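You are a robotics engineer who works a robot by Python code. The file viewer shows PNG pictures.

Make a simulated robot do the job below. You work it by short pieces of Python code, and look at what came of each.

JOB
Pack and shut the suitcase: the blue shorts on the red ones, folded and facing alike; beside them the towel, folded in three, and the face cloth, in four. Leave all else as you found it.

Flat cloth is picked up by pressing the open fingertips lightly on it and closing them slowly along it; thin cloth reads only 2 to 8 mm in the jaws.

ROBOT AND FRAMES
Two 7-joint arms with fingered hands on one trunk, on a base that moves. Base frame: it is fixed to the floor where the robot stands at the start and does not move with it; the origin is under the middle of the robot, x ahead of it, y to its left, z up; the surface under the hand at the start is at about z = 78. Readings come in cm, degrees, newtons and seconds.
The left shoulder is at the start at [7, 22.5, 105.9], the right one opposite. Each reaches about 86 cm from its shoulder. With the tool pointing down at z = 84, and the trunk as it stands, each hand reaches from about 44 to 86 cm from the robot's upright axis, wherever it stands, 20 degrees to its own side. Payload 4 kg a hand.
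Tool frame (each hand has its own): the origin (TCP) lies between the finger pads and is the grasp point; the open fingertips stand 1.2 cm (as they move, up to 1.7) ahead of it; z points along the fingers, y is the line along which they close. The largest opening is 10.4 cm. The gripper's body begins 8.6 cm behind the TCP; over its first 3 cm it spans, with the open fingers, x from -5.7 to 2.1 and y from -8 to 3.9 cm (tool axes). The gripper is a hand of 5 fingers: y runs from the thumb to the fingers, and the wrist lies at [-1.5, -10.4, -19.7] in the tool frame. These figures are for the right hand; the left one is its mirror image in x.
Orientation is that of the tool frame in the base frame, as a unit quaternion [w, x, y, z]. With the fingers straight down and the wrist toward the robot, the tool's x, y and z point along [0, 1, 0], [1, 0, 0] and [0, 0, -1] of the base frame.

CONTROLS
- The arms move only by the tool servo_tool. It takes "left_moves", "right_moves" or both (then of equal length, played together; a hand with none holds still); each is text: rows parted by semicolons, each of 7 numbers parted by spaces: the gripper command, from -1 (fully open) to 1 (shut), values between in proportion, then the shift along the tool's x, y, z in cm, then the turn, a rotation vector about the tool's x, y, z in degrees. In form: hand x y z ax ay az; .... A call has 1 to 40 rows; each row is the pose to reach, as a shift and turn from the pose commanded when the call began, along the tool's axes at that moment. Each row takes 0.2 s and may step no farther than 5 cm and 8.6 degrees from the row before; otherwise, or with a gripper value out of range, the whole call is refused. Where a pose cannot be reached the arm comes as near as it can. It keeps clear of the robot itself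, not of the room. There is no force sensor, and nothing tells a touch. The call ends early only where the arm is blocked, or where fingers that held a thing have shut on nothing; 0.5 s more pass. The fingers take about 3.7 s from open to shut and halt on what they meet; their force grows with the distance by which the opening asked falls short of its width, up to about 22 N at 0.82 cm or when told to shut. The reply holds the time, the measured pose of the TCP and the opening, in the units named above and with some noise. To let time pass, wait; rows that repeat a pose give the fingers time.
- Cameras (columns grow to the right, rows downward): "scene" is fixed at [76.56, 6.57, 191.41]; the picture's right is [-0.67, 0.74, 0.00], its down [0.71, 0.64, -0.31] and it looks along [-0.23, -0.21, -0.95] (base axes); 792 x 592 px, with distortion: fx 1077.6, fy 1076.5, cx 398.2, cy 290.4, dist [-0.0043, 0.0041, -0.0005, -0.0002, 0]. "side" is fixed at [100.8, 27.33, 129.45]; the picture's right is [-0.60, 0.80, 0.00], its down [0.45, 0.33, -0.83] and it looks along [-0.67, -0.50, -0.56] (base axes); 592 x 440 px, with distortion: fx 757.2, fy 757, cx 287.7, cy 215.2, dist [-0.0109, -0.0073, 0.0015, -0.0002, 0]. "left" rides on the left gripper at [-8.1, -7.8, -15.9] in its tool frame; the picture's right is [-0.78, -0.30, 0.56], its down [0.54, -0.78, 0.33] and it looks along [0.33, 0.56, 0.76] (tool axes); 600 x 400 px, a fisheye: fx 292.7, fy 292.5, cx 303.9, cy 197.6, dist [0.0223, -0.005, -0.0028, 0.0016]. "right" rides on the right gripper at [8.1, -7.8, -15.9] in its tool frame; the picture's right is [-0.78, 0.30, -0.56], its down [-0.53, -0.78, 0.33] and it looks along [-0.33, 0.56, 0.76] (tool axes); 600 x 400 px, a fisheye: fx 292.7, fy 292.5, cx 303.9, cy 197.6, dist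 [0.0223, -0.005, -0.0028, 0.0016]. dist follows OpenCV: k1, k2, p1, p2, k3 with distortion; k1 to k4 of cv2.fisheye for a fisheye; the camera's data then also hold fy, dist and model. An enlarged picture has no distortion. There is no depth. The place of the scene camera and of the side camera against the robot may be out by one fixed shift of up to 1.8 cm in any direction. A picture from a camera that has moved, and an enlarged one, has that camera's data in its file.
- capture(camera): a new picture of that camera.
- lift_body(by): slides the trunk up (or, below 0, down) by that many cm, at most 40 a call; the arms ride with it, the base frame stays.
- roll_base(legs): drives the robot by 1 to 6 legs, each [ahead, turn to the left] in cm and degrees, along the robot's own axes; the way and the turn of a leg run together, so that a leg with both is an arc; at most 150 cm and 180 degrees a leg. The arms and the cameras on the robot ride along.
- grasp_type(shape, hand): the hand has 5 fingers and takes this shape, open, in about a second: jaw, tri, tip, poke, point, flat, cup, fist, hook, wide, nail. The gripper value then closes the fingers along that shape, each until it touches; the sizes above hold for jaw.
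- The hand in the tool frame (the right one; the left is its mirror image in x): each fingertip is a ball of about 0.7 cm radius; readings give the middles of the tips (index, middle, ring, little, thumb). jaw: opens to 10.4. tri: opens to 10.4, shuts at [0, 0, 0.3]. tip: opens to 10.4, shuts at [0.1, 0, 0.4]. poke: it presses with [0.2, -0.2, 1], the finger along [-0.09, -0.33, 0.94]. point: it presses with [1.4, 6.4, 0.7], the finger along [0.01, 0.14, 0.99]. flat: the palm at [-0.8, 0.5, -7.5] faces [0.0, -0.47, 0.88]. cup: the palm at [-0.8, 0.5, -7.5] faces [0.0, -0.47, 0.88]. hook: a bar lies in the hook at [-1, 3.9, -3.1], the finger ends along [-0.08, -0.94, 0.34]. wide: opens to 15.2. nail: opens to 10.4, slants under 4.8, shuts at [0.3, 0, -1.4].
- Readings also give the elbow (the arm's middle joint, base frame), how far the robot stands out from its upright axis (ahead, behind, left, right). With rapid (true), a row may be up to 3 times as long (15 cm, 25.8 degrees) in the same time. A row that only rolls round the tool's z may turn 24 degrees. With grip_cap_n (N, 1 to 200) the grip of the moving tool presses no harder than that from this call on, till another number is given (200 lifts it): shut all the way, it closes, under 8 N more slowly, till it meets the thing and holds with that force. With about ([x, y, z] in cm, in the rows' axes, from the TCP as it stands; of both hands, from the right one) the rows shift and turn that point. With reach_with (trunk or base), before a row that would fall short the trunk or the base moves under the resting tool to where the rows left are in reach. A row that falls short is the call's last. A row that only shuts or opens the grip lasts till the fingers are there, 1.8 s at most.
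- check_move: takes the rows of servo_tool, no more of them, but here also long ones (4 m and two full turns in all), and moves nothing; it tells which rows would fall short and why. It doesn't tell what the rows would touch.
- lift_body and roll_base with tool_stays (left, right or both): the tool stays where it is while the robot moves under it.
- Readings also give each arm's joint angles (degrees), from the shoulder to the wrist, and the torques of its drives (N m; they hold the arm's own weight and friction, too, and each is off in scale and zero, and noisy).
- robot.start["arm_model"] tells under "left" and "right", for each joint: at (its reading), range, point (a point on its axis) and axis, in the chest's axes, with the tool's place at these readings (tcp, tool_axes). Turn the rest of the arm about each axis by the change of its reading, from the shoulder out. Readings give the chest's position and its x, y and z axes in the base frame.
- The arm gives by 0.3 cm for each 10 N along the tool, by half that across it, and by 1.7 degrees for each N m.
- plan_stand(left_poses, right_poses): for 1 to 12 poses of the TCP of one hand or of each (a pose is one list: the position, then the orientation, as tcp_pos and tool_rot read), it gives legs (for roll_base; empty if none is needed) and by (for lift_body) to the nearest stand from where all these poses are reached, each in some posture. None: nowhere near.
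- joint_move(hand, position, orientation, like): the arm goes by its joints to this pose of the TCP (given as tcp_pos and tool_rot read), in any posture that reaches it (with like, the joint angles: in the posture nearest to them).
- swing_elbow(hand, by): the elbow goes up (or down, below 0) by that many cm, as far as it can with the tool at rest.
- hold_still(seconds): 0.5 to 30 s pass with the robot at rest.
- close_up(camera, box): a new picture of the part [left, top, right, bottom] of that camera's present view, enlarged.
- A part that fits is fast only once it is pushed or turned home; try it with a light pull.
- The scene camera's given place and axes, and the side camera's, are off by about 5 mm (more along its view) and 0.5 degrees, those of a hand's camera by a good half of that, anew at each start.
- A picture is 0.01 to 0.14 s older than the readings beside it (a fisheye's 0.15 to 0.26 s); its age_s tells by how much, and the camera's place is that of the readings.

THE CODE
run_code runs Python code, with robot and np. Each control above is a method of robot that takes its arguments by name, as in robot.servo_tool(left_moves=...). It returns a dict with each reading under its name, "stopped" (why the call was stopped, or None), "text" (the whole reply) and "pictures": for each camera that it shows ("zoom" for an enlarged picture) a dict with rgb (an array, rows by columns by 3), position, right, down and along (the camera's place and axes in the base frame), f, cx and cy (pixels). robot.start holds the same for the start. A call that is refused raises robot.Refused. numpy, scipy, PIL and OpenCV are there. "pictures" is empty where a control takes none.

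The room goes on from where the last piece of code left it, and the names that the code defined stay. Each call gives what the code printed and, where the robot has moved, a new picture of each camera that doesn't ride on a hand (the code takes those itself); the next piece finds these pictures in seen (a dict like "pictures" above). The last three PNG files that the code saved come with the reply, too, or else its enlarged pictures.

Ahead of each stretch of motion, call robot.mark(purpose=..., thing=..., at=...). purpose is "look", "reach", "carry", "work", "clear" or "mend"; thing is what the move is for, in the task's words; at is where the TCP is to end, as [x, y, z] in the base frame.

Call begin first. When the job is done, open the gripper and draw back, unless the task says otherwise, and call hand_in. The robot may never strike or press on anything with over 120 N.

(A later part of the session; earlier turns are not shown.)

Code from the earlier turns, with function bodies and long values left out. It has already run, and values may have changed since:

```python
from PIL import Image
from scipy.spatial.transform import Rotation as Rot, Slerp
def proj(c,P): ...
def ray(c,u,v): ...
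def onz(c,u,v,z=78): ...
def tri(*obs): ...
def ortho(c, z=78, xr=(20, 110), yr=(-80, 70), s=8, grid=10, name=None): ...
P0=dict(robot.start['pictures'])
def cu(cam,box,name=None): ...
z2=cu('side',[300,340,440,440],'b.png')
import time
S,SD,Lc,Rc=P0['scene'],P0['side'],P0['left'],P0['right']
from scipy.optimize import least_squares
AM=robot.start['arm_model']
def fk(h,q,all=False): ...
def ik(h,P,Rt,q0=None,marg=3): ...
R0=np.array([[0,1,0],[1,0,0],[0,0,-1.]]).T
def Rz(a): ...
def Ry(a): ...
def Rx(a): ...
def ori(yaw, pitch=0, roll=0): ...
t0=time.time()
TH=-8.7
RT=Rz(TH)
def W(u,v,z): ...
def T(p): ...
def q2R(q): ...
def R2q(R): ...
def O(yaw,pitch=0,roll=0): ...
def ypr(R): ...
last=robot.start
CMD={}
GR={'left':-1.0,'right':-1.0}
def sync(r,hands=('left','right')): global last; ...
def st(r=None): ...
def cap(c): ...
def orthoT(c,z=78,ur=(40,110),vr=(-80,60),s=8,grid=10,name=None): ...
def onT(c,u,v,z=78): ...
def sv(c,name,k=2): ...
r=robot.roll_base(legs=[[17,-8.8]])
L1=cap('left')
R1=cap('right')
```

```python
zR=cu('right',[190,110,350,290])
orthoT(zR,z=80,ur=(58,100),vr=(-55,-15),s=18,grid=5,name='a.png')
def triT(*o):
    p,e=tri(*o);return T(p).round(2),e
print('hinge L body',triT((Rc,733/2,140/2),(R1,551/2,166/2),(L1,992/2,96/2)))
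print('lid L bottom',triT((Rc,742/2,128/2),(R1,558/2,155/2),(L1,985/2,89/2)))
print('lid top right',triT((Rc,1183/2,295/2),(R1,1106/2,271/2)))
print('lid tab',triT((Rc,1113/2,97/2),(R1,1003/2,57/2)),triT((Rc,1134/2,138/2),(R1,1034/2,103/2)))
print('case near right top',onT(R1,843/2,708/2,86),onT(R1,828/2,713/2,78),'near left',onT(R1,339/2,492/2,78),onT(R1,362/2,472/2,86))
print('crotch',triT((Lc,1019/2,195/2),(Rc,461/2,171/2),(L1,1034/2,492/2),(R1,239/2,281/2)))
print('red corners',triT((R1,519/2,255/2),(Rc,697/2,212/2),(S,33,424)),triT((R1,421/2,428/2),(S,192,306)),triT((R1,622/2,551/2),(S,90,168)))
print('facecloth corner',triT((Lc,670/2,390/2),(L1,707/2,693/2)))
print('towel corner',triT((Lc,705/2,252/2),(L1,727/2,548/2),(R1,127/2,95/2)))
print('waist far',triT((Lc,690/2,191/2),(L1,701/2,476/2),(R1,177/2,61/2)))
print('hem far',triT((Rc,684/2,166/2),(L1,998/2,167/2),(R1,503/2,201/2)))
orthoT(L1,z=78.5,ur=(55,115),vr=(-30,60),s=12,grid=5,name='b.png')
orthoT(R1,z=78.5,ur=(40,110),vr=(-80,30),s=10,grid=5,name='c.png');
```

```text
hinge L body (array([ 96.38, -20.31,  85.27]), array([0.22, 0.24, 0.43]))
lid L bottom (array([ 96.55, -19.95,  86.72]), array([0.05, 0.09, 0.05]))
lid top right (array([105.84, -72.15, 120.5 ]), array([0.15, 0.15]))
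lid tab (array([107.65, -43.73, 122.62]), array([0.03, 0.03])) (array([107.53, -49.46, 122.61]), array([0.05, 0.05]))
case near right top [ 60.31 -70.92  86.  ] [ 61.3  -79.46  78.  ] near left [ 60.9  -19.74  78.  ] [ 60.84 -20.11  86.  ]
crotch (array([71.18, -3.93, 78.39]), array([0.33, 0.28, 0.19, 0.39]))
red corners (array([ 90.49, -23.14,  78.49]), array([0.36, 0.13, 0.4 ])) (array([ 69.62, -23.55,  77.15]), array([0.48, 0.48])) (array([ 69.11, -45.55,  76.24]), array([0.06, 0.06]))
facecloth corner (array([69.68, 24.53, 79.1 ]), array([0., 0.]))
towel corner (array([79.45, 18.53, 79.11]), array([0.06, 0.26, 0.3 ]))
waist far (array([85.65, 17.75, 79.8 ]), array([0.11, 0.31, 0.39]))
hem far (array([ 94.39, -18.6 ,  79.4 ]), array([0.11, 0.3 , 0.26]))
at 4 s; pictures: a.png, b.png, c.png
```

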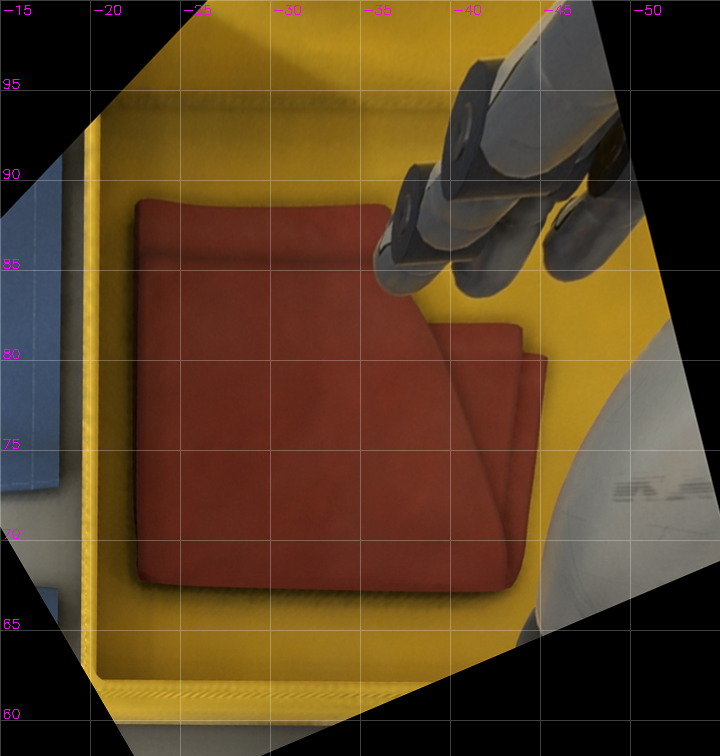

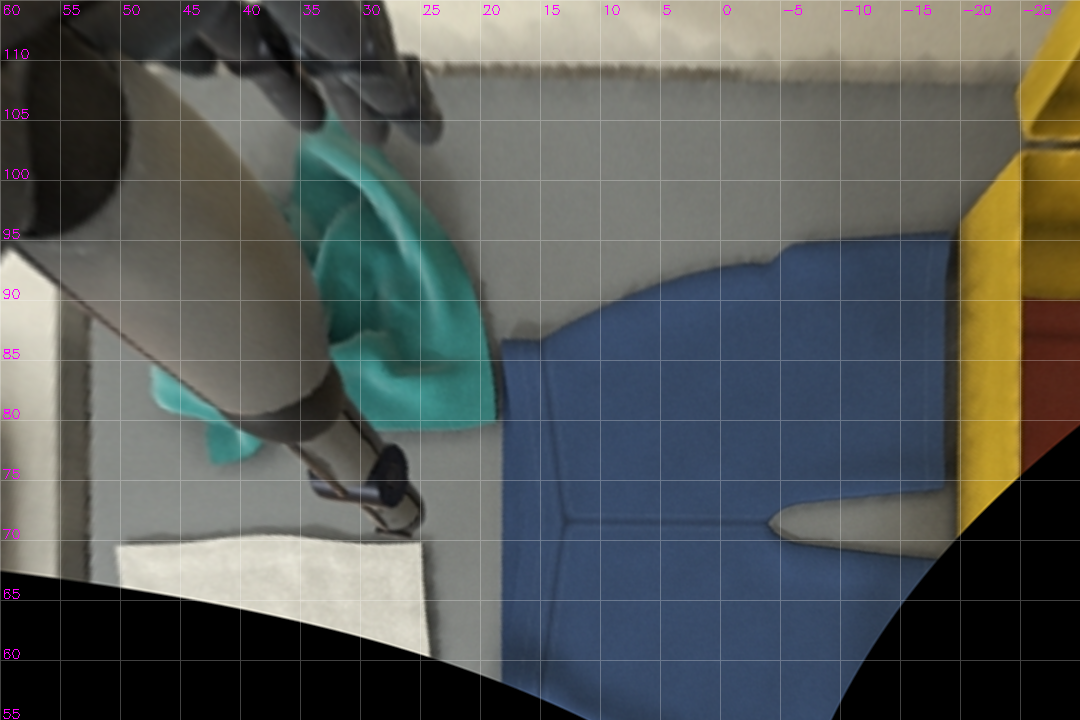

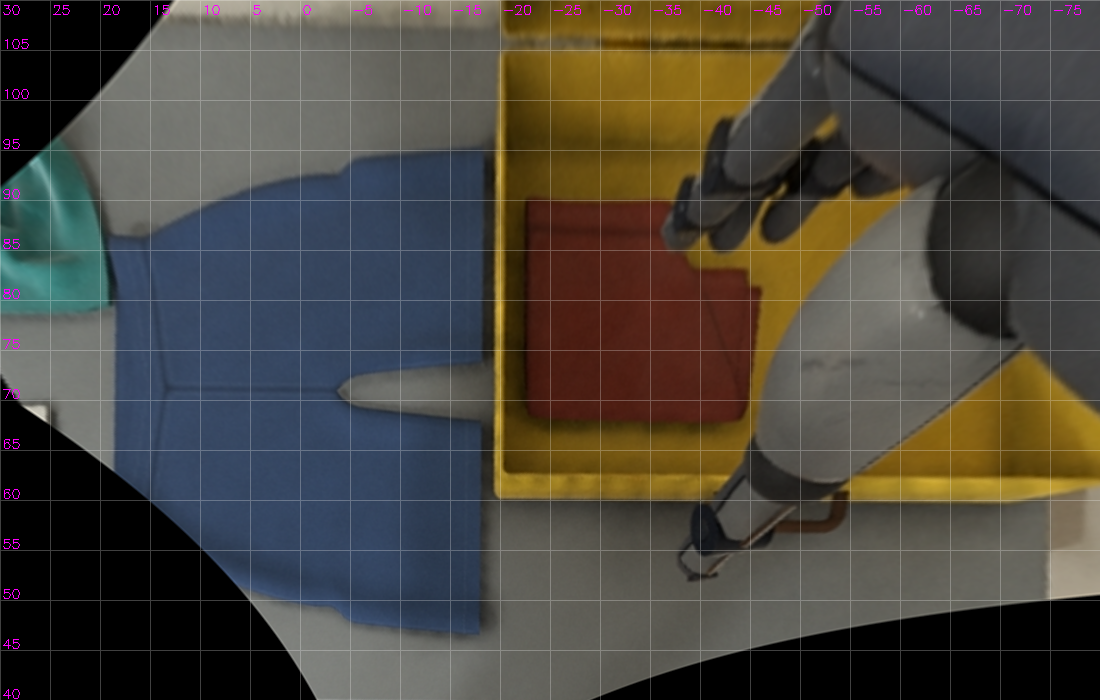

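```python
from scipy.interpolate import PchipInterpolator
def cur(h):
    p,R=CMD[h]
    e=Rot.from_matrix(RT.T@R@R0.T).as_euler('ZYX',degrees=True)
    return np.r_[T(p),e[0],-e[1],e[2],GR[h]]
def gw(w): return float(np.clip(1-2*w/10.4,-1,1))
def rows_of(h,S):
    p0,Rc_=CMD[h];out=[]
    for s in S:
        d=Rc_.T@(W(*s[:3])-p0); rv=Rot.from_matrix(Rc_.T@O(*s[3:6])).as_rotvec(degrees=True)
        out.append('%.3f %.3f %.3f %.3f %.3f %.3f %.3f'%(np.clip(s[6],-1,1),*d,*rv))
    return '; '.join(out)
def sample(paths,v=3.5,w=6.5,n=None,ease=True):
    A={}
    for h,wp in paths.items():
        a=[cur(h)]
        for x in wp:
            x=list(x)+[None]*(7-len(x)); a.append(np.array([a[-1][i] if x[i] is None else x[i] for i in range(7)],float))
        A[h]=np.array(a)
    m=len(next(iter(A.values())))
    seg=np.zeros(m-1)
    for h,a in A.items():
        assert len(a)==m
        for i in range(m-1):
            ang=np.degrees(Rot.from_matrix(O(*a[i,3:6]).T@O(*a[i+1,3:6])).magnitude())
            seg[i]=max(seg[i],np.linalg.norm(a[i+1,:3]-a[i,:3])/v,ang/w,abs(a[i+1,6]-a[i,6])/0.12,0.05)
    k=np.r_[0,np.cumsum(seg)]
    N=n or int(np.ceil(k[-1]*(1.15 if ease else 1)+(1 if ease else 0)))
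    while True:
        sp=np.ones(N)
        if ease and N>=4: sp[0]=0.45;sp[-1]=0.35;sp[1]=0.85;sp[-2]=0.75
        tt=np.cumsum(sp)/sp.sum()*k[-1]
        S={h:PchipInterpolator(k,a)(tt) for h,a in A.items()}
        ok=True
        for h,s in S.items():
            f=np.vstack([A[h][:1],s])
            if np.linalg.norm(np.diff(f[:,:3],axis=0),axis=1).max()>4.9: ok=False
            for i in range(N):
                if np.degrees(Rot.from_matrix(O(*f[i,3:6]).T@O(*f[i+1,3:6])).magnitude())>8.2: ok=False
        if ok: return S
        N+=1
def play(S,show=True,**kw):
    global last
    N=len(next(iter(S.values())))
    for i0 in range(0,N,40):
        args={h+'_moves':rows_of(h,s[i0:i0+40]) for h,s in S.items()}
        r=robot.servo_tool(**args,**kw); last=r
        for h,s in S.items():
            e=s[i0:i0+40][-1]; CMD[h]=(W(*e[:3]),O(*e[3:6])); GR[h]=float(e[6])
        bad=[h for h in S if np.linalg.norm(np.array(r[h+'_tcp_pos'])-CMD[h][0])>1.2]
        if r['stopped'] or bad:
            print('!!',r['stopped'],bad); print(r['text'][:600]); st(r); sync(r,list(S)); return r
    if show: st(r)
    return r
def go(left=None,right=None,v=3.5,w=6.5,n=None,ease=True,show=True,**kw):
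    paths={h:p for h,p in (('left',left),('right',right)) if p}
    return play(sample(paths,v,w,n,ease),show,**kw)
def chk(left=None,right=None,v=4,w=7):
    paths={h:p for h,p in (('left',left),('right',right)) if p}
    S=sample(paths,v,w,None,False)
    N=len(next(iter(S.values())))
    idx=np.unique(np.linspace(0,N-1,min(N,40)).round().astype(int))
    r=robot.check_move(**{h+'_moves':rows_of(h,s[idx]) for h,s in S.items()})
    print(N,'rows:',r['text'])
    return r
g=gw(4.5)
pl=[(83,14,92,0,0,0,g),(85.0,14.3,82,0,0,0,g)]
pr=[(84,-13,96,0,0,0,g),(93.4,-12.5,82,0,0,0,g)]
chk(pl+[(85,14.3,79)],pr+[(93.4,-12.5,79)])
```

```text
15 rows: every row is in reach
left fingertips at the last pose, as now bent (base frame): [[91.9, -0.2, 78.7], [92.2, 1.5, 78.6], [92.6, 3.2, 79.0], [92.5, 4.7, 80.9], [80.4, 2.2, 78.8]]
right fingertips at the last pose, as now bent (base frame): [[96.3, -26.8, 78.7], [96.2, -28.5, 78.6], [95.9, -30.2, 79.0], [95.5, -31.6, 80.9], [84.7, -25.6, 78.8]]
at 4 s; pictures: scene, side
```

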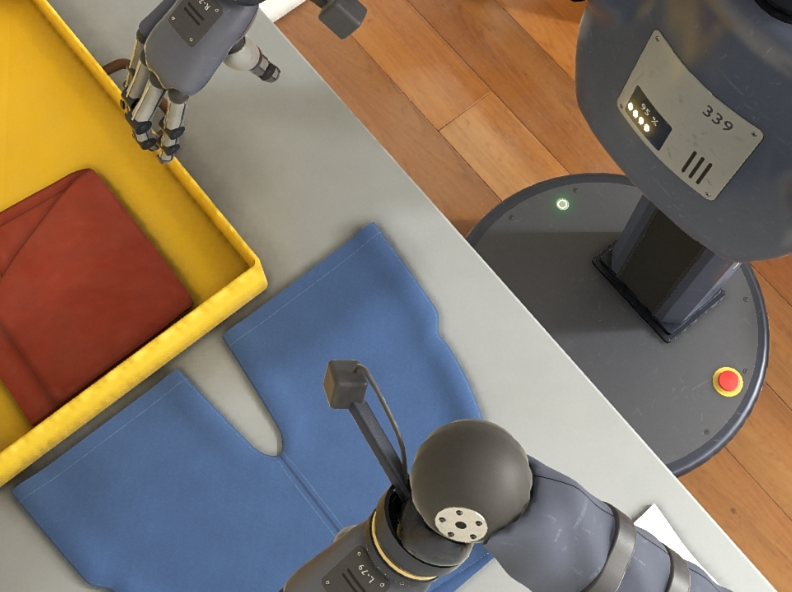

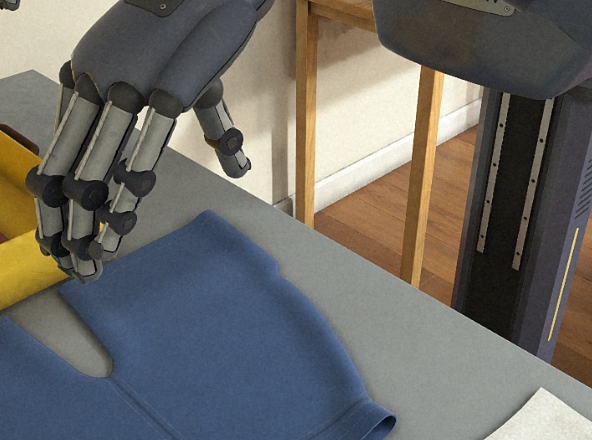

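```python
robot.mark(purpose='reach',thing='blue shorts',at=W(85,14.3,79.5).round(1).tolist())
r=go(pl,pr)
print(r['left_fingertips'],r['right_fingertips'],r['left_joint torques'],r['right_joint torques'])
L2=cap('left');R2=cap('right');sv(L2,'a.png');sv(R2,'b.png')
```

```text
t 7.8 stopped None | base [16.7  1.1] hd -0.4 chest z 114.88
  left [85.06 14.36 81.93] [ 0.2 -0.2 -0. ] w 4.6 err [ 0.06  0.06 -0.07] q [65.9, 27.1, -74.1, 75.7, 39.5, -64.6, 53.2] elb [ 52.  37. 103.]
  right [ 93.53 -12.47  81.96] [-0.4 -0.1  0.1] w 4.52 err [ 0.13  0.03 -0.04] q [67.9, 10.2, -60.8, 41.0, 39.2, -56.0, 31.3] elb [ 54. -26. 104.]
[[-0.57, 3.0, 0.38], [1.04, 3.03, 0.38], [2.81, 3.05, -0.04], [4.15, 3.17, -1.15], [0.0, -3.05, 0.25]] [[0.57, 2.87, 0.41], [-1.11, 2.95, 0.41], [-2.66, 2.96, 0.04], [-4.34, 3.13, -1.3], [0.01, -2.93, 0.25]] [18.61, 3.39, 7.87, 2.43, -0.74, 0.46, 0.07] [23.23, 0.31, 3.12, 4.02, -0.54, 0.45, 0.2]
at 8 s; pictures: scene, side, a.png, b.png
```

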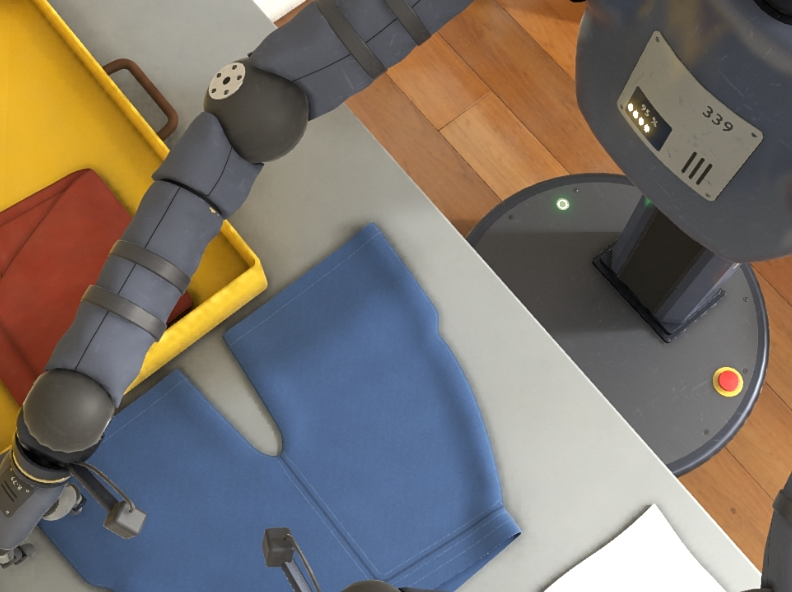

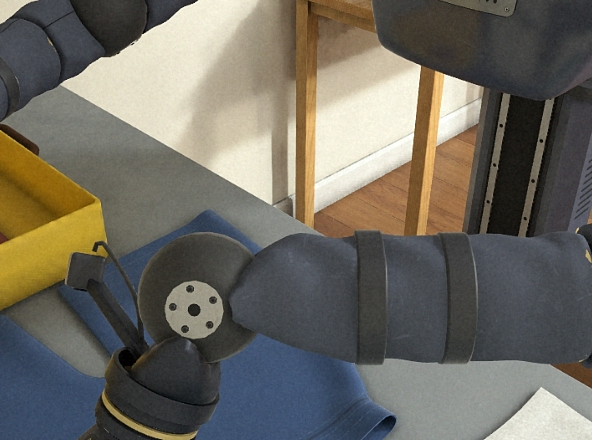

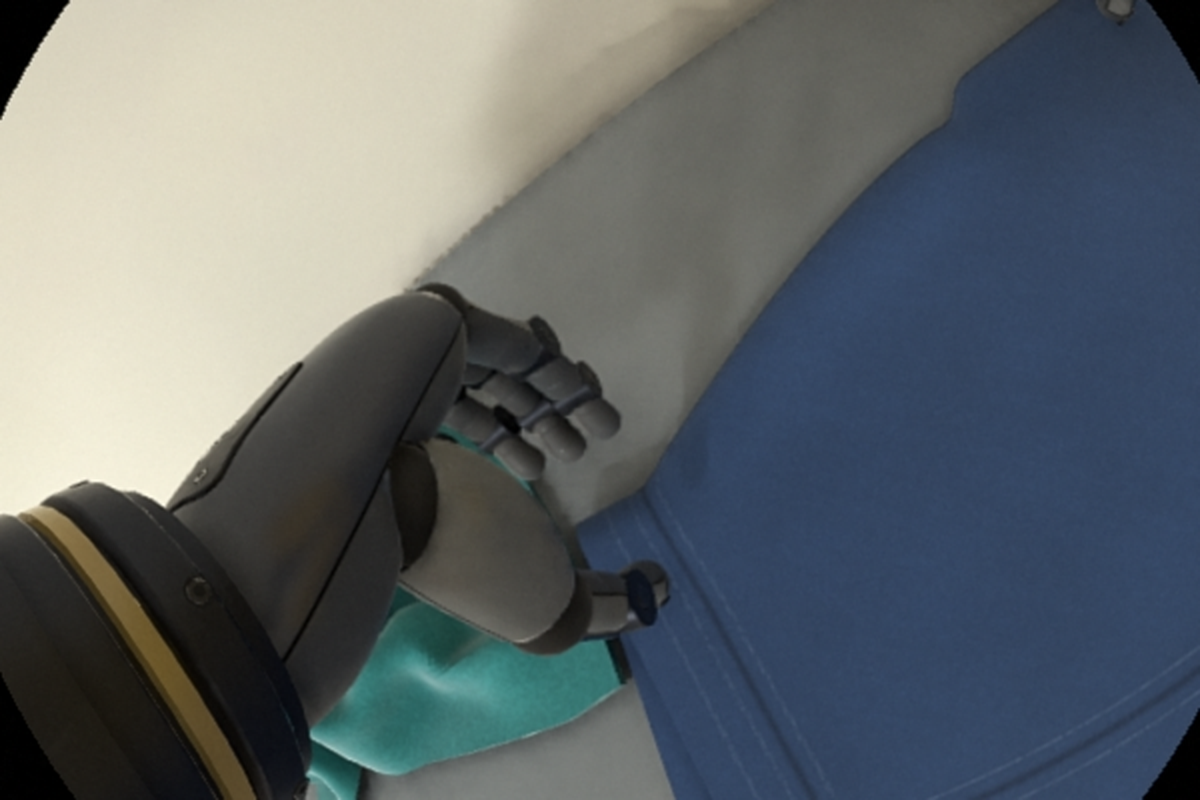

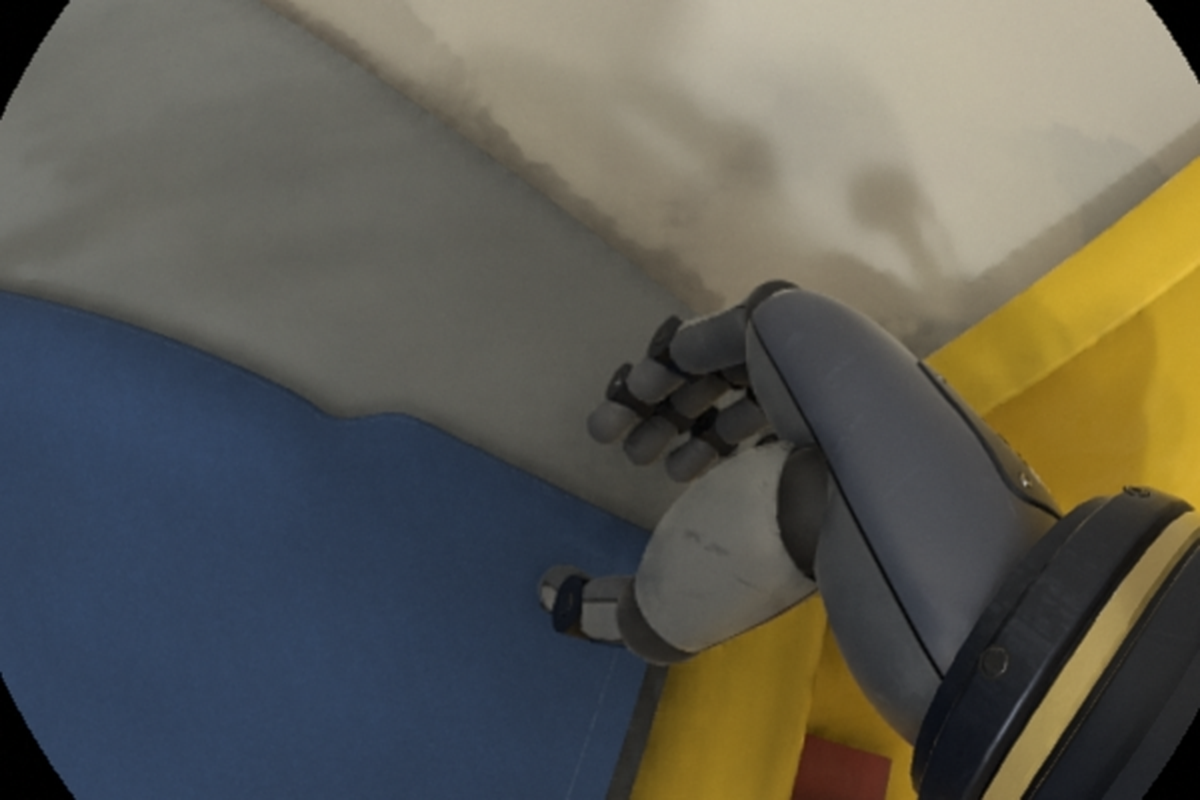

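```python
print(onT(L2,580/2,524/2,79.3),onT(L2,642/2,488/2,79.3),onT(L2,700/2,400/2,79.3),onT(R2,560/2,488/2,79.3),onT(R2,650/2,528/2,79.3))
def rep(r):
    for h in ('left','right'): print('  ',h,r[h+'_fingertips'],r[h+'_joint torques'])
r=go([(84.8,14.3,79.2)],[(93.0,-12.5,79.2)],v=1.0); rep(r)
```

```text
[86.32 17.6  79.3 ] [86.3 14.5 79.3] [88.17 10.99 79.3 ] [ 94.51 -12.    79.3 ] [ 94.96 -16.3   79.3 ]
t 9.2 stopped None | base [16.7  1.1] hd -0.4 chest z 114.89
  left [84.86 14.26 79.36] [ 0.2 -0.2 -0. ] w 4.58 err [ 0.06 -0.04  0.16] q [63.6, 26.3, -74.5, 73.8, 37.5, -62.0, 53.8] elb [ 51.  36. 102.]
  right [ 93.07 -12.53  79.24] [ 0.1 -0.1  0.1] w 4.5 err [ 0.07 -0.03  0.04] q [65.6, 9.7, -60.9, 39.5, 38.3, -52.9, 30.9] elb [ 54. -25. 102.]
   left [[-0.57, 3.0, 0.38], [1.04, 3.03, 0.38], [2.81, 3.05, -0.04], [4.15, 3.17, -1.15], [0.03, -2.95, 0.19]] [17.06, 3.33, 6.62, 1.62, -0.47, 0.14, -0.04]
   right [[0.57, 2.87, 0.41], [-1.11, 2.95, 0.41], [-2.66, 2.96, 0.04], [-4.34, 3.13, -1.3], [0.01, -2.93, 0.25]] [22.24, -0.6, 2.96, 3.02, -0.17, 0.31, 0.14]
at 9 s; pictures: scene, side
```

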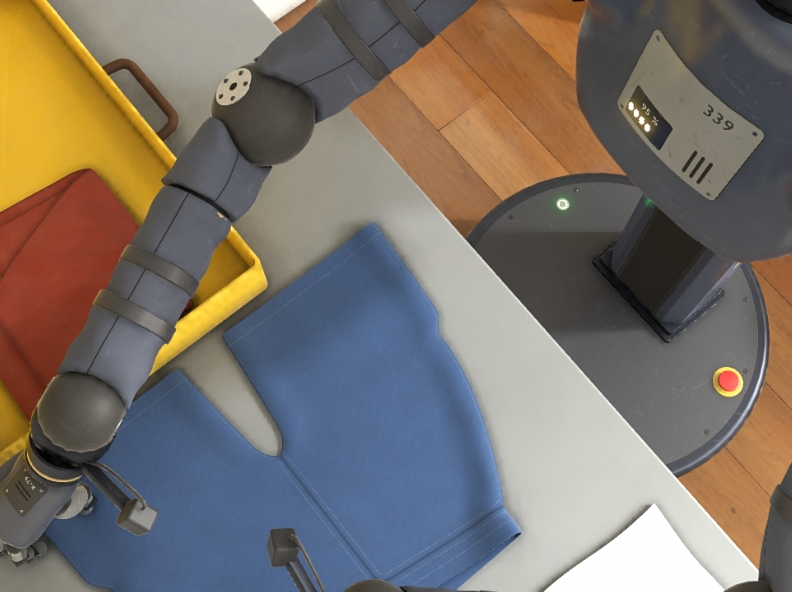

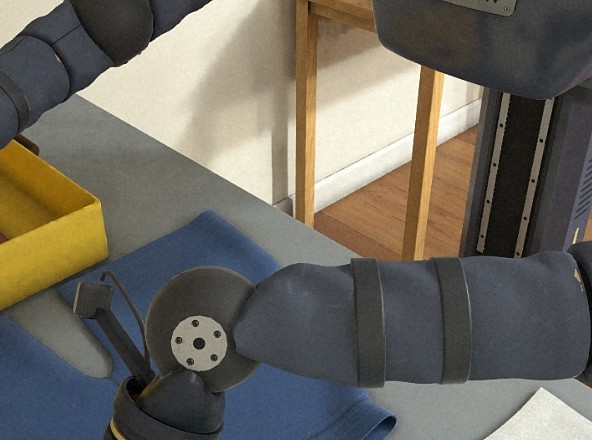

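```python
def hc(h,name=None,box=None):
    return cu(h,box or ([230,170,410,350] if h=='left' else [200,170,380,350]),name)
def pair(a,b,name): Image.fromarray(np.hstack([a['rgb'],b['rgb']])).save(name)
pair(hc('left'),hc('right'),'a.png')
robot.mark(purpose='work',thing='blue shorts',at=W(84.8,14.3,79.05).round(1).tolist())
S={}
for h,z in (('left',79.05),('right',78.95)):
    c=cur(h); s=np.tile(c,(14,1)); s[:,2]=z; s[:,6]=np.r_[c[6],np.linspace(c[6],1,11)[1:],1,1,1]; S[h]=s
r=play(S); rep(r)
pair(hc('left'),hc('right'),'b.png')
```

```text
t 13.4 stopped None | base [16.7  1.1] hd -0.4 chest z 114.89
  left [84.83 14.28 79.29] [ 0.2  0.1 -0.1] w 0.6 err [ 0.03 -0.02  0.24] q [63.4, 26.3, -74.4, 73.8, 37.3, -61.8, 54.0] elb [ 51.  36. 102.]
  right [ 93.03 -12.47  79.19] [0.2 0.1 0.1] w 0.6 err [0.03 0.03 0.24] q [65.5, 9.7, -60.9, 39.5, 38.2, -52.7, 31.0] elb [ 54. -25. 102.]
   left [[-0.64, 1.22, 0.41], [1.13, 0.89, 0.27], [2.76, 0.59, 0.13], [4.3, 0.72, -1.17], [-0.19, -0.47, 0.07]] [15.96, 4.18, 5.91, 1.41, -0.55, -0.07, -0.02]
   right [[0.56, 1.02, 0.36], [-1.05, 0.89, 0.37], [-2.71, 0.59, 0.12], [-4.38, 0.69, -1.12], [0.03, -0.26, 0.04]] [20.64, 0.6, 2.43, 2.49, -0.4, 0.13, 0.15]
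at 13 s; pictures: scene, side, a.png, b.png
```

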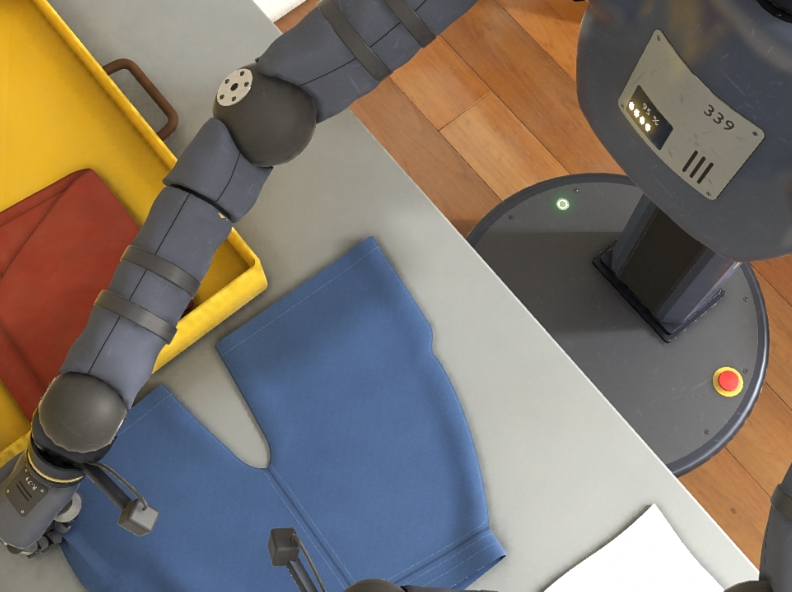

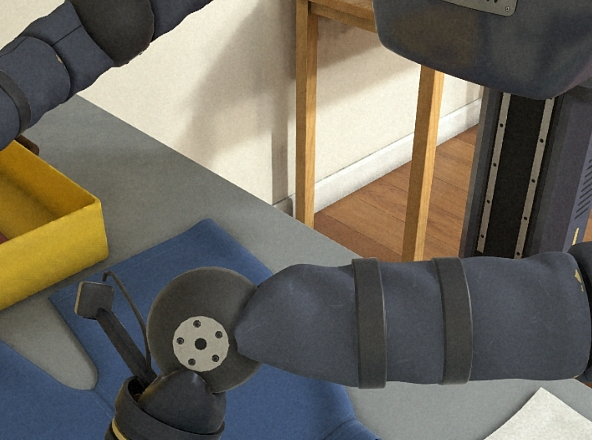

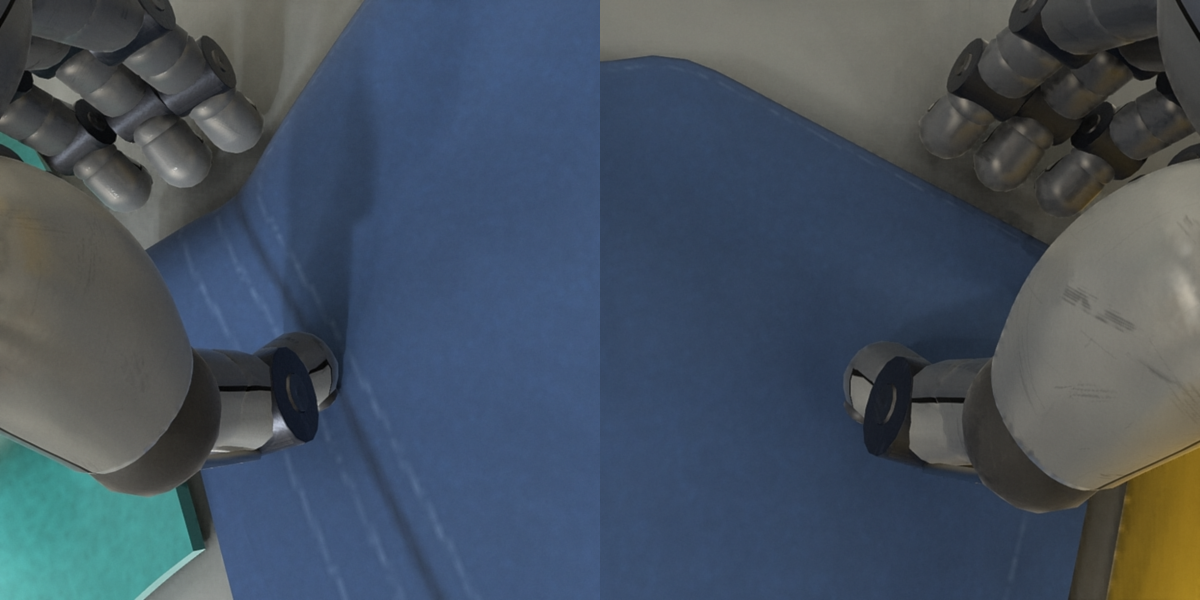

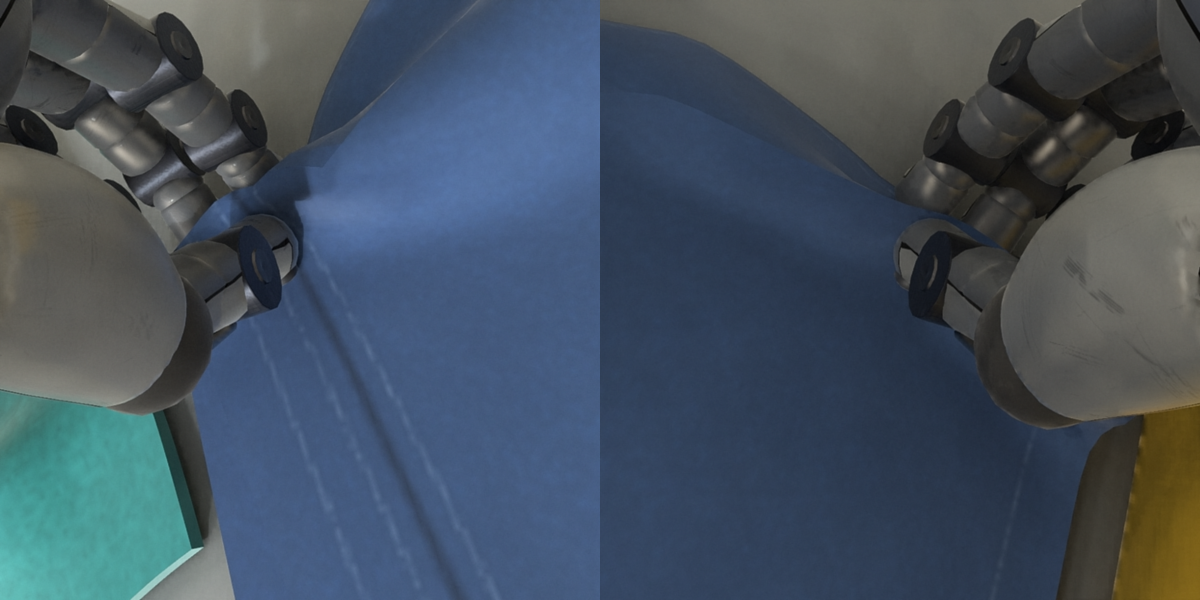

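```python
sc=seen['scene']
print('near hem',onT(S_:=P0['scene'],374,222,79),onT(sc,374,237,79),'waist',onT(S_,520,533,79.5),onT(sc,506,557,79.5),'crotch',onT(S_,280,456,78.5),onT(sc,267,468,78.5))
robot.mark(purpose='work',thing='blue shorts',at=W(61.7,14.3,81).round(1).tolist())
pl=[(84.0,14.3,82.2,0,3,0,1),(81.5,14.3,85.8,0,8,0,1),(78.5,14.3,87.7,0,12,0,1)]
pr=[(92.0,-12.5,83.5,0,3,0,1),(86.5,-12.5,90.5,0,8,0,1),(79.5,-12.5,94.5,0,12,0,1)]
r=go(pl,pr,v=2.0); rep(r)
L3=cap('left');R3=cap('right');sv(L3,'a.png');sv(R3,'b.png')
chk([(73,14.3,88.5,0,15),(66,14.3,86,0,22),(61.7,14.3,81,0,28)],[(72,-12.5,95,0,15),(59,-12.5,90,0,22),(52.8,-12.5,81,0,28)]);
```

```text
near hem [ 48.33 -18.42  79.  ] [ 49.46 -17.02  79.  ] waist [58.33 17.67 79.5 ] [61.   18.57 79.5 ] crotch [72.45 -4.26 78.5 ] [74.26 -4.12 78.5 ]
t 16.9 stopped None | base [16.7  1.1] hd -0.4 chest z 114.96
  left [78.61 14.27 87.65] [-0.1 11.8  0. ] w 0.3 err [ 0.11 -0.03 -0.05] q [62.7, 38.1, -72.9, 104.4, 25.1, -72.9, 67.7] elb [ 48.  42. 103.]
  right [ 79.56 -12.51  94.47] [-0.2 11.7  0.1] w 0.6 err [ 0.06 -0.01 -0.03] q [62.6, 34.8, -60.0, 104.4, 29.5, -81.2, 57.1] elb [ 49. -39. 103.]
   left [[-0.82, 1.16, 0.5], [1.21, 0.8, 0.37], [2.61, 0.31, 0.19], [4.22, 0.49, -1.19], [-0.22, -0.32, 0.07]] [16.44, 4.32, 8.26, 1.87, -0.99, 0.26, 0.02]
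   right [[0.56, 1.02, 0.36], [-1.05, 0.89, 0.37], [-2.69, 0.48, 0.07], [-4.38, 0.69, -1.12], [0.09, -0.3, 0.02]] [19.08, 1.06, 5.71, 2.44, -1.01, 0.27, 0.16]
9 rows: right hand would fall short: row 6, 7, 8, 9 (row 6: joint 4 at its end (1 is at the shoulder); short by 2.4 cm and 1.0 degrees; another posture of the arm reaches the last pose; with reach_with the robot looks for a place from which the rows are in reach)
left fingertips at the last pose, as now bent (base frame): [[64.4, 3.8, 81.1], [64.2, 5.9, 81.1], [63.9, 7.4, 81.0], [63.7, 9.0, 82.3], [62.9, 4.5, 80.7]]
right fingertips at the last pose, as now bent (base frame): [[51.6, -20.0, 81.2], [51.1, -21.6, 81.2], [50.5, -23.1, 81.1], [49.8, -24.6, 82.4], [50.2, -20.2, 80.9]]
at 18 s; pictures: scene, side, a.png, b.png
```

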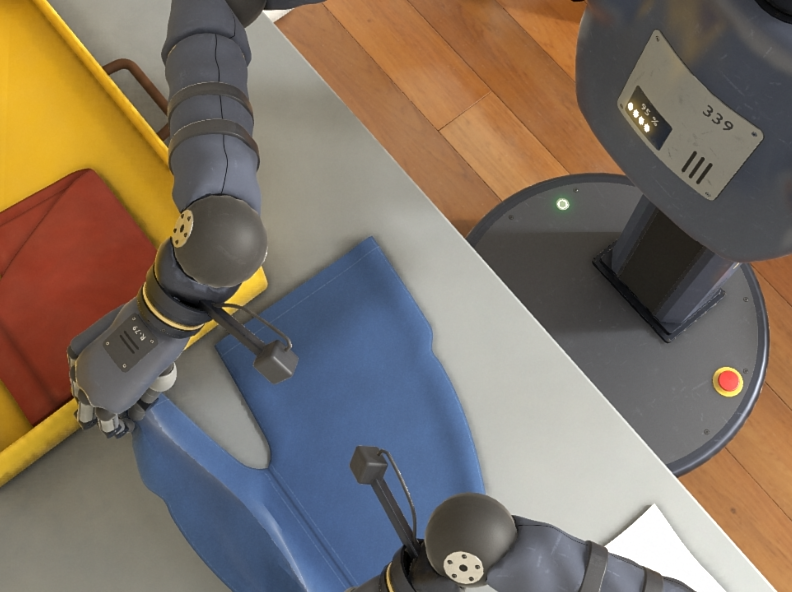

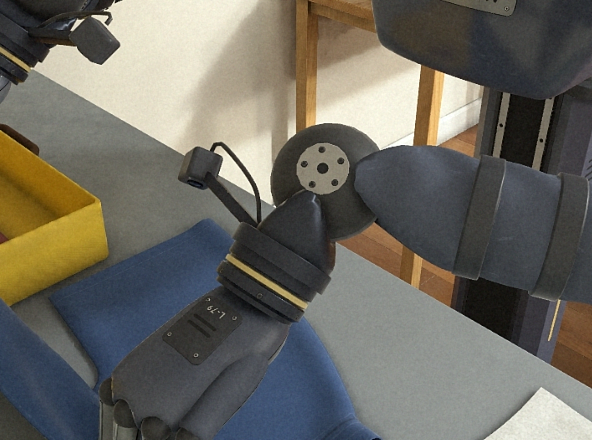

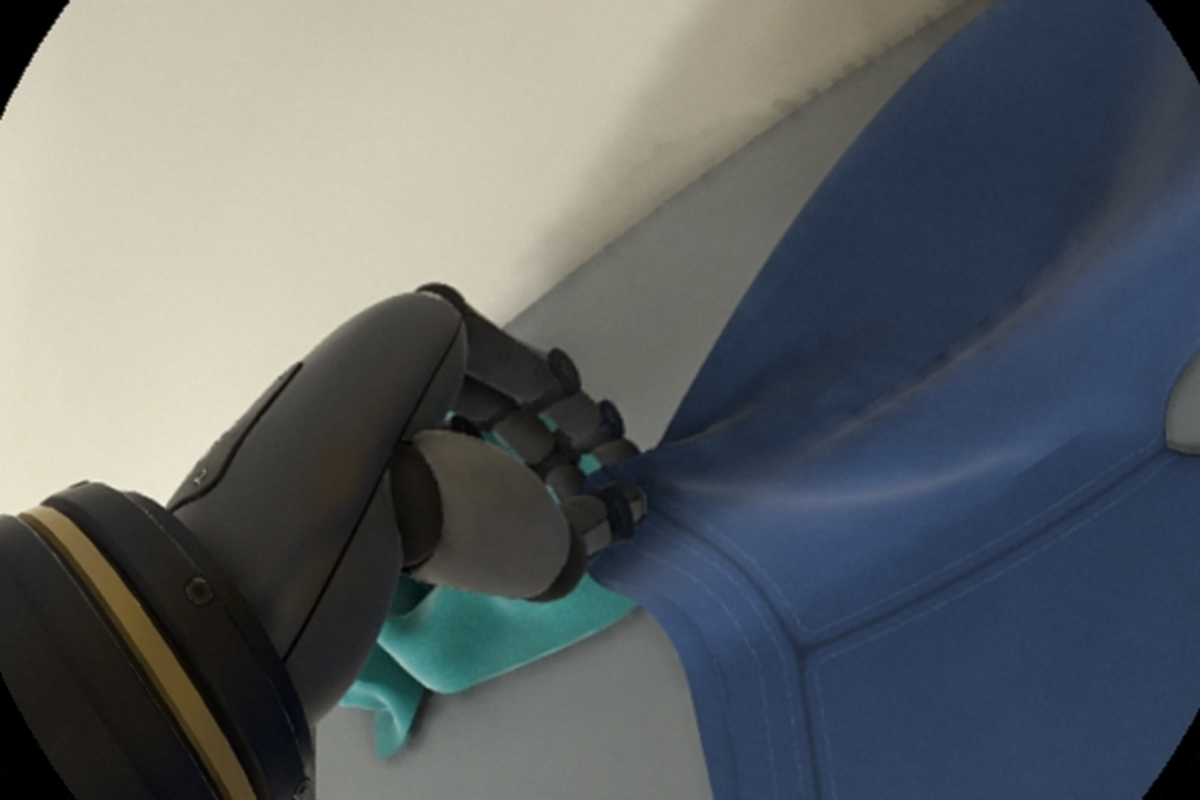

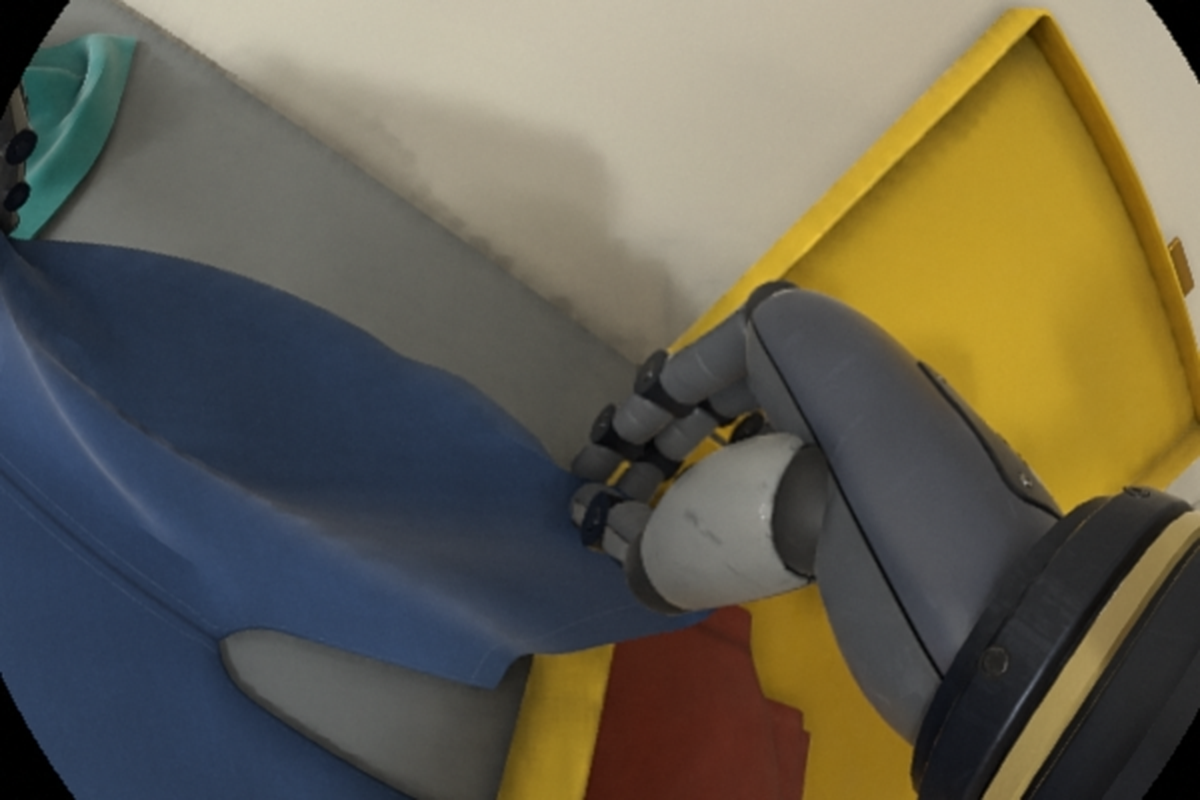

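```python
r=robot.roll_base(legs=[[-10,0]]); sync(r); st()
pl=[(66,14.3,86.0,0,18,0,1),(63.2,14.5,82.5,0,25,0,1)]
pr=[(60,-12.3,91,0,18,0,1),(53,-12.0,83.5,0,25,0,1)]
c=chk(pl,pr)
if 'every row' in c['text']:
    r=go(pl,pr,v=2.2); rep(r)
L3=cap('left');R3=cap('right');sv(L3,'a.png');sv(R3,'b.png')
```

```text
t 19.4 stopped None | base [7.  1.1] hd -0.6 chest z 114.96
  left [68.68 14.19 87.62] [-0.2 11.8  0. ] w 0.3 err [0. 0. 0.] q [62.7, 38.1, -72.9, 104.4, 25.1, -72.9, 67.7] elb [ 39.  42. 103.]
  right [ 69.59 -12.61  94.44] [-0.4 11.9  0.1] w 0.6 err [0. 0. 0.] q [62.5, 34.9, -60.0, 104.5, 29.2, -81.0, 57.2] elb [ 39. -39. 103.]
6 rows: every row is in reach
left fingertips at the last pose, as now bent (base frame): [[65.7, 3.8, 82.6], [65.6, 5.8, 82.6], [65.3, 7.4, 82.6], [65.2, 8.9, 83.9], [64.3, 4.5, 82.3]]
right fingertips at the last pose, as now bent (base frame): [[51.7, -19.6, 83.6], [51.3, -21.1, 83.7], [50.6, -22.6, 83.7], [50.0, -24.2, 84.9], [50.3, -19.8, 83.5]]
t 22.4 stopped None | base [7.  1.1] hd -0.6 chest z 114.97
  left [63.06 14.5  82.53] [-0.  24.9  0.1] w 0.28 err [-0.14 -0.    0.03] q [48.4, 42.9, -77.5, 115.8, -5.2, -71.9, 82.7] elb [34. 45. 98.]
  right [ 52.95 -11.98  83.52] [ 0.2 24.9 -0.1] w 0.6 err [-0.05  0.02  0.02] q [36.4, 46.0, -75.1, 133.2, -14.4, -83.3, 80.6] elb [ 28. -44.  96.]
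   left [[-0.82, 1.16, 0.5], [1.21, 0.8, 0.37], [2.61, 0.31, 0.19], [4.22, 0.49, -1.19], [-0.4, -0.26, 0.11]] [13.47, 6.82, 7.81, 2.83, -1.47, -0.14, 0.04]
   right [[0.56, 1.02, 0.36], [-1.05, 0.89, 0.37], [-2.69, 0.48, 0.07], [-4.38, 0.69, -1.12], [0.09, -0.3, 0.02]] [10.12, 5.39, 3.68, 4.52, -1.52, -0.06, 0.18]
at 23 s; pictures: scene, side, a.png, b.png
```

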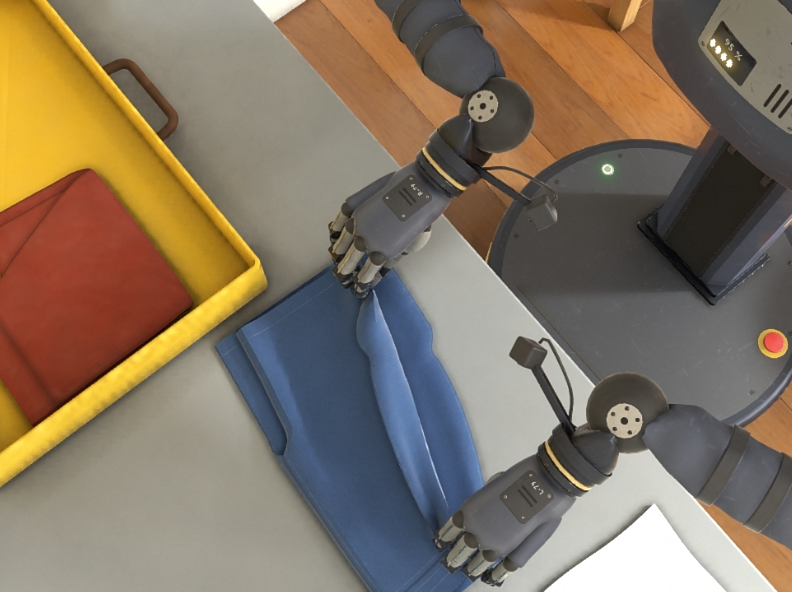

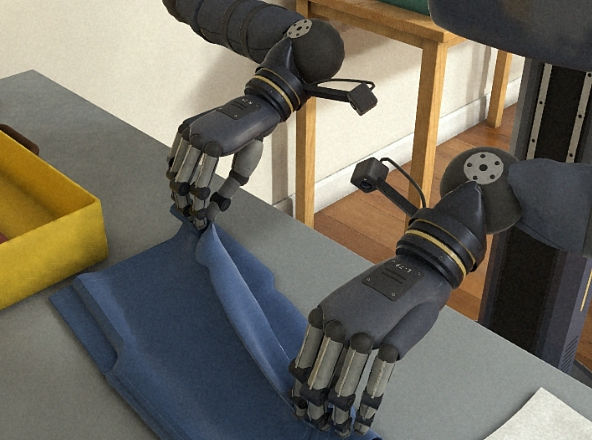

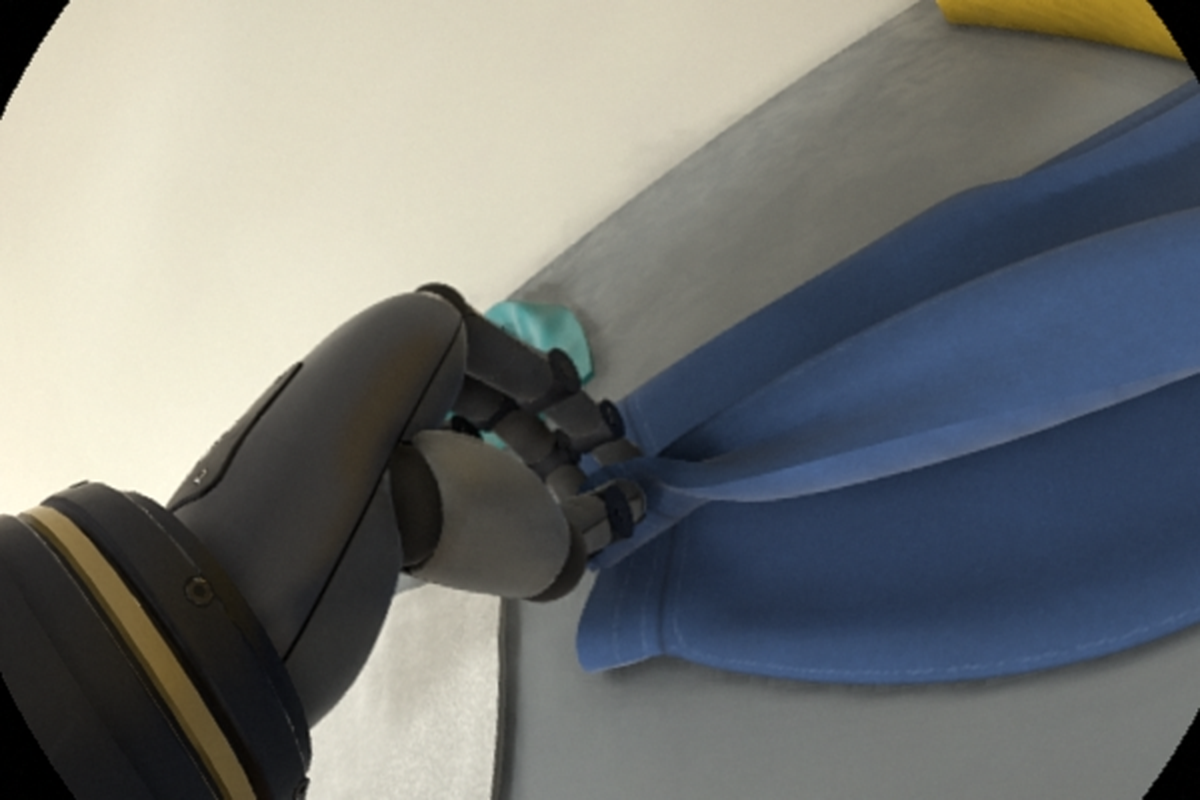

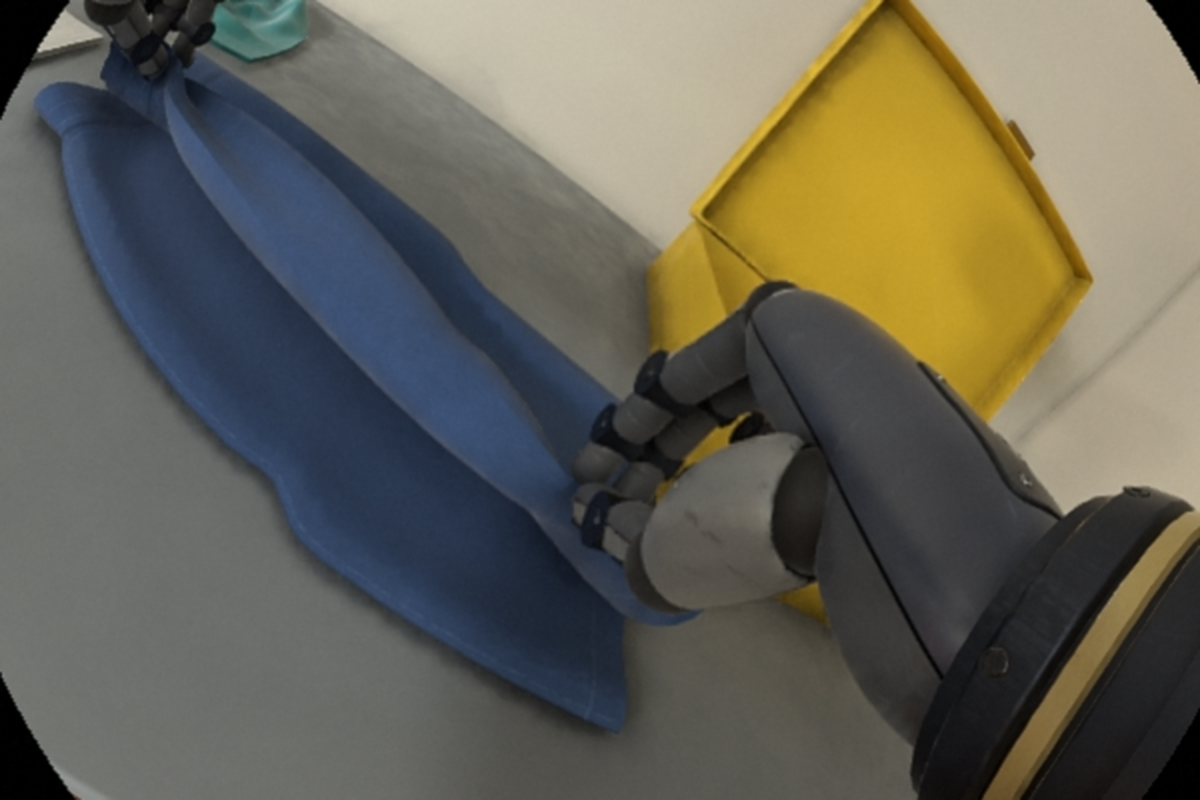

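```python
SOFF=W(-1.0,0.1,0)
def fix(c):
    c=dict(c); c['position']=np.array(c['position'])+SOFF; return c
z=fix(cu('scene',[190,220,530,592]))
orthoT(z,z=79.5,ur=(43,82),vr=(-25,22),s=20,grid=5,name='a.png')
cu('side',[30,170,400,440],'b.png');
```

```text
at 23 s; pictures: a.png, b.png
```

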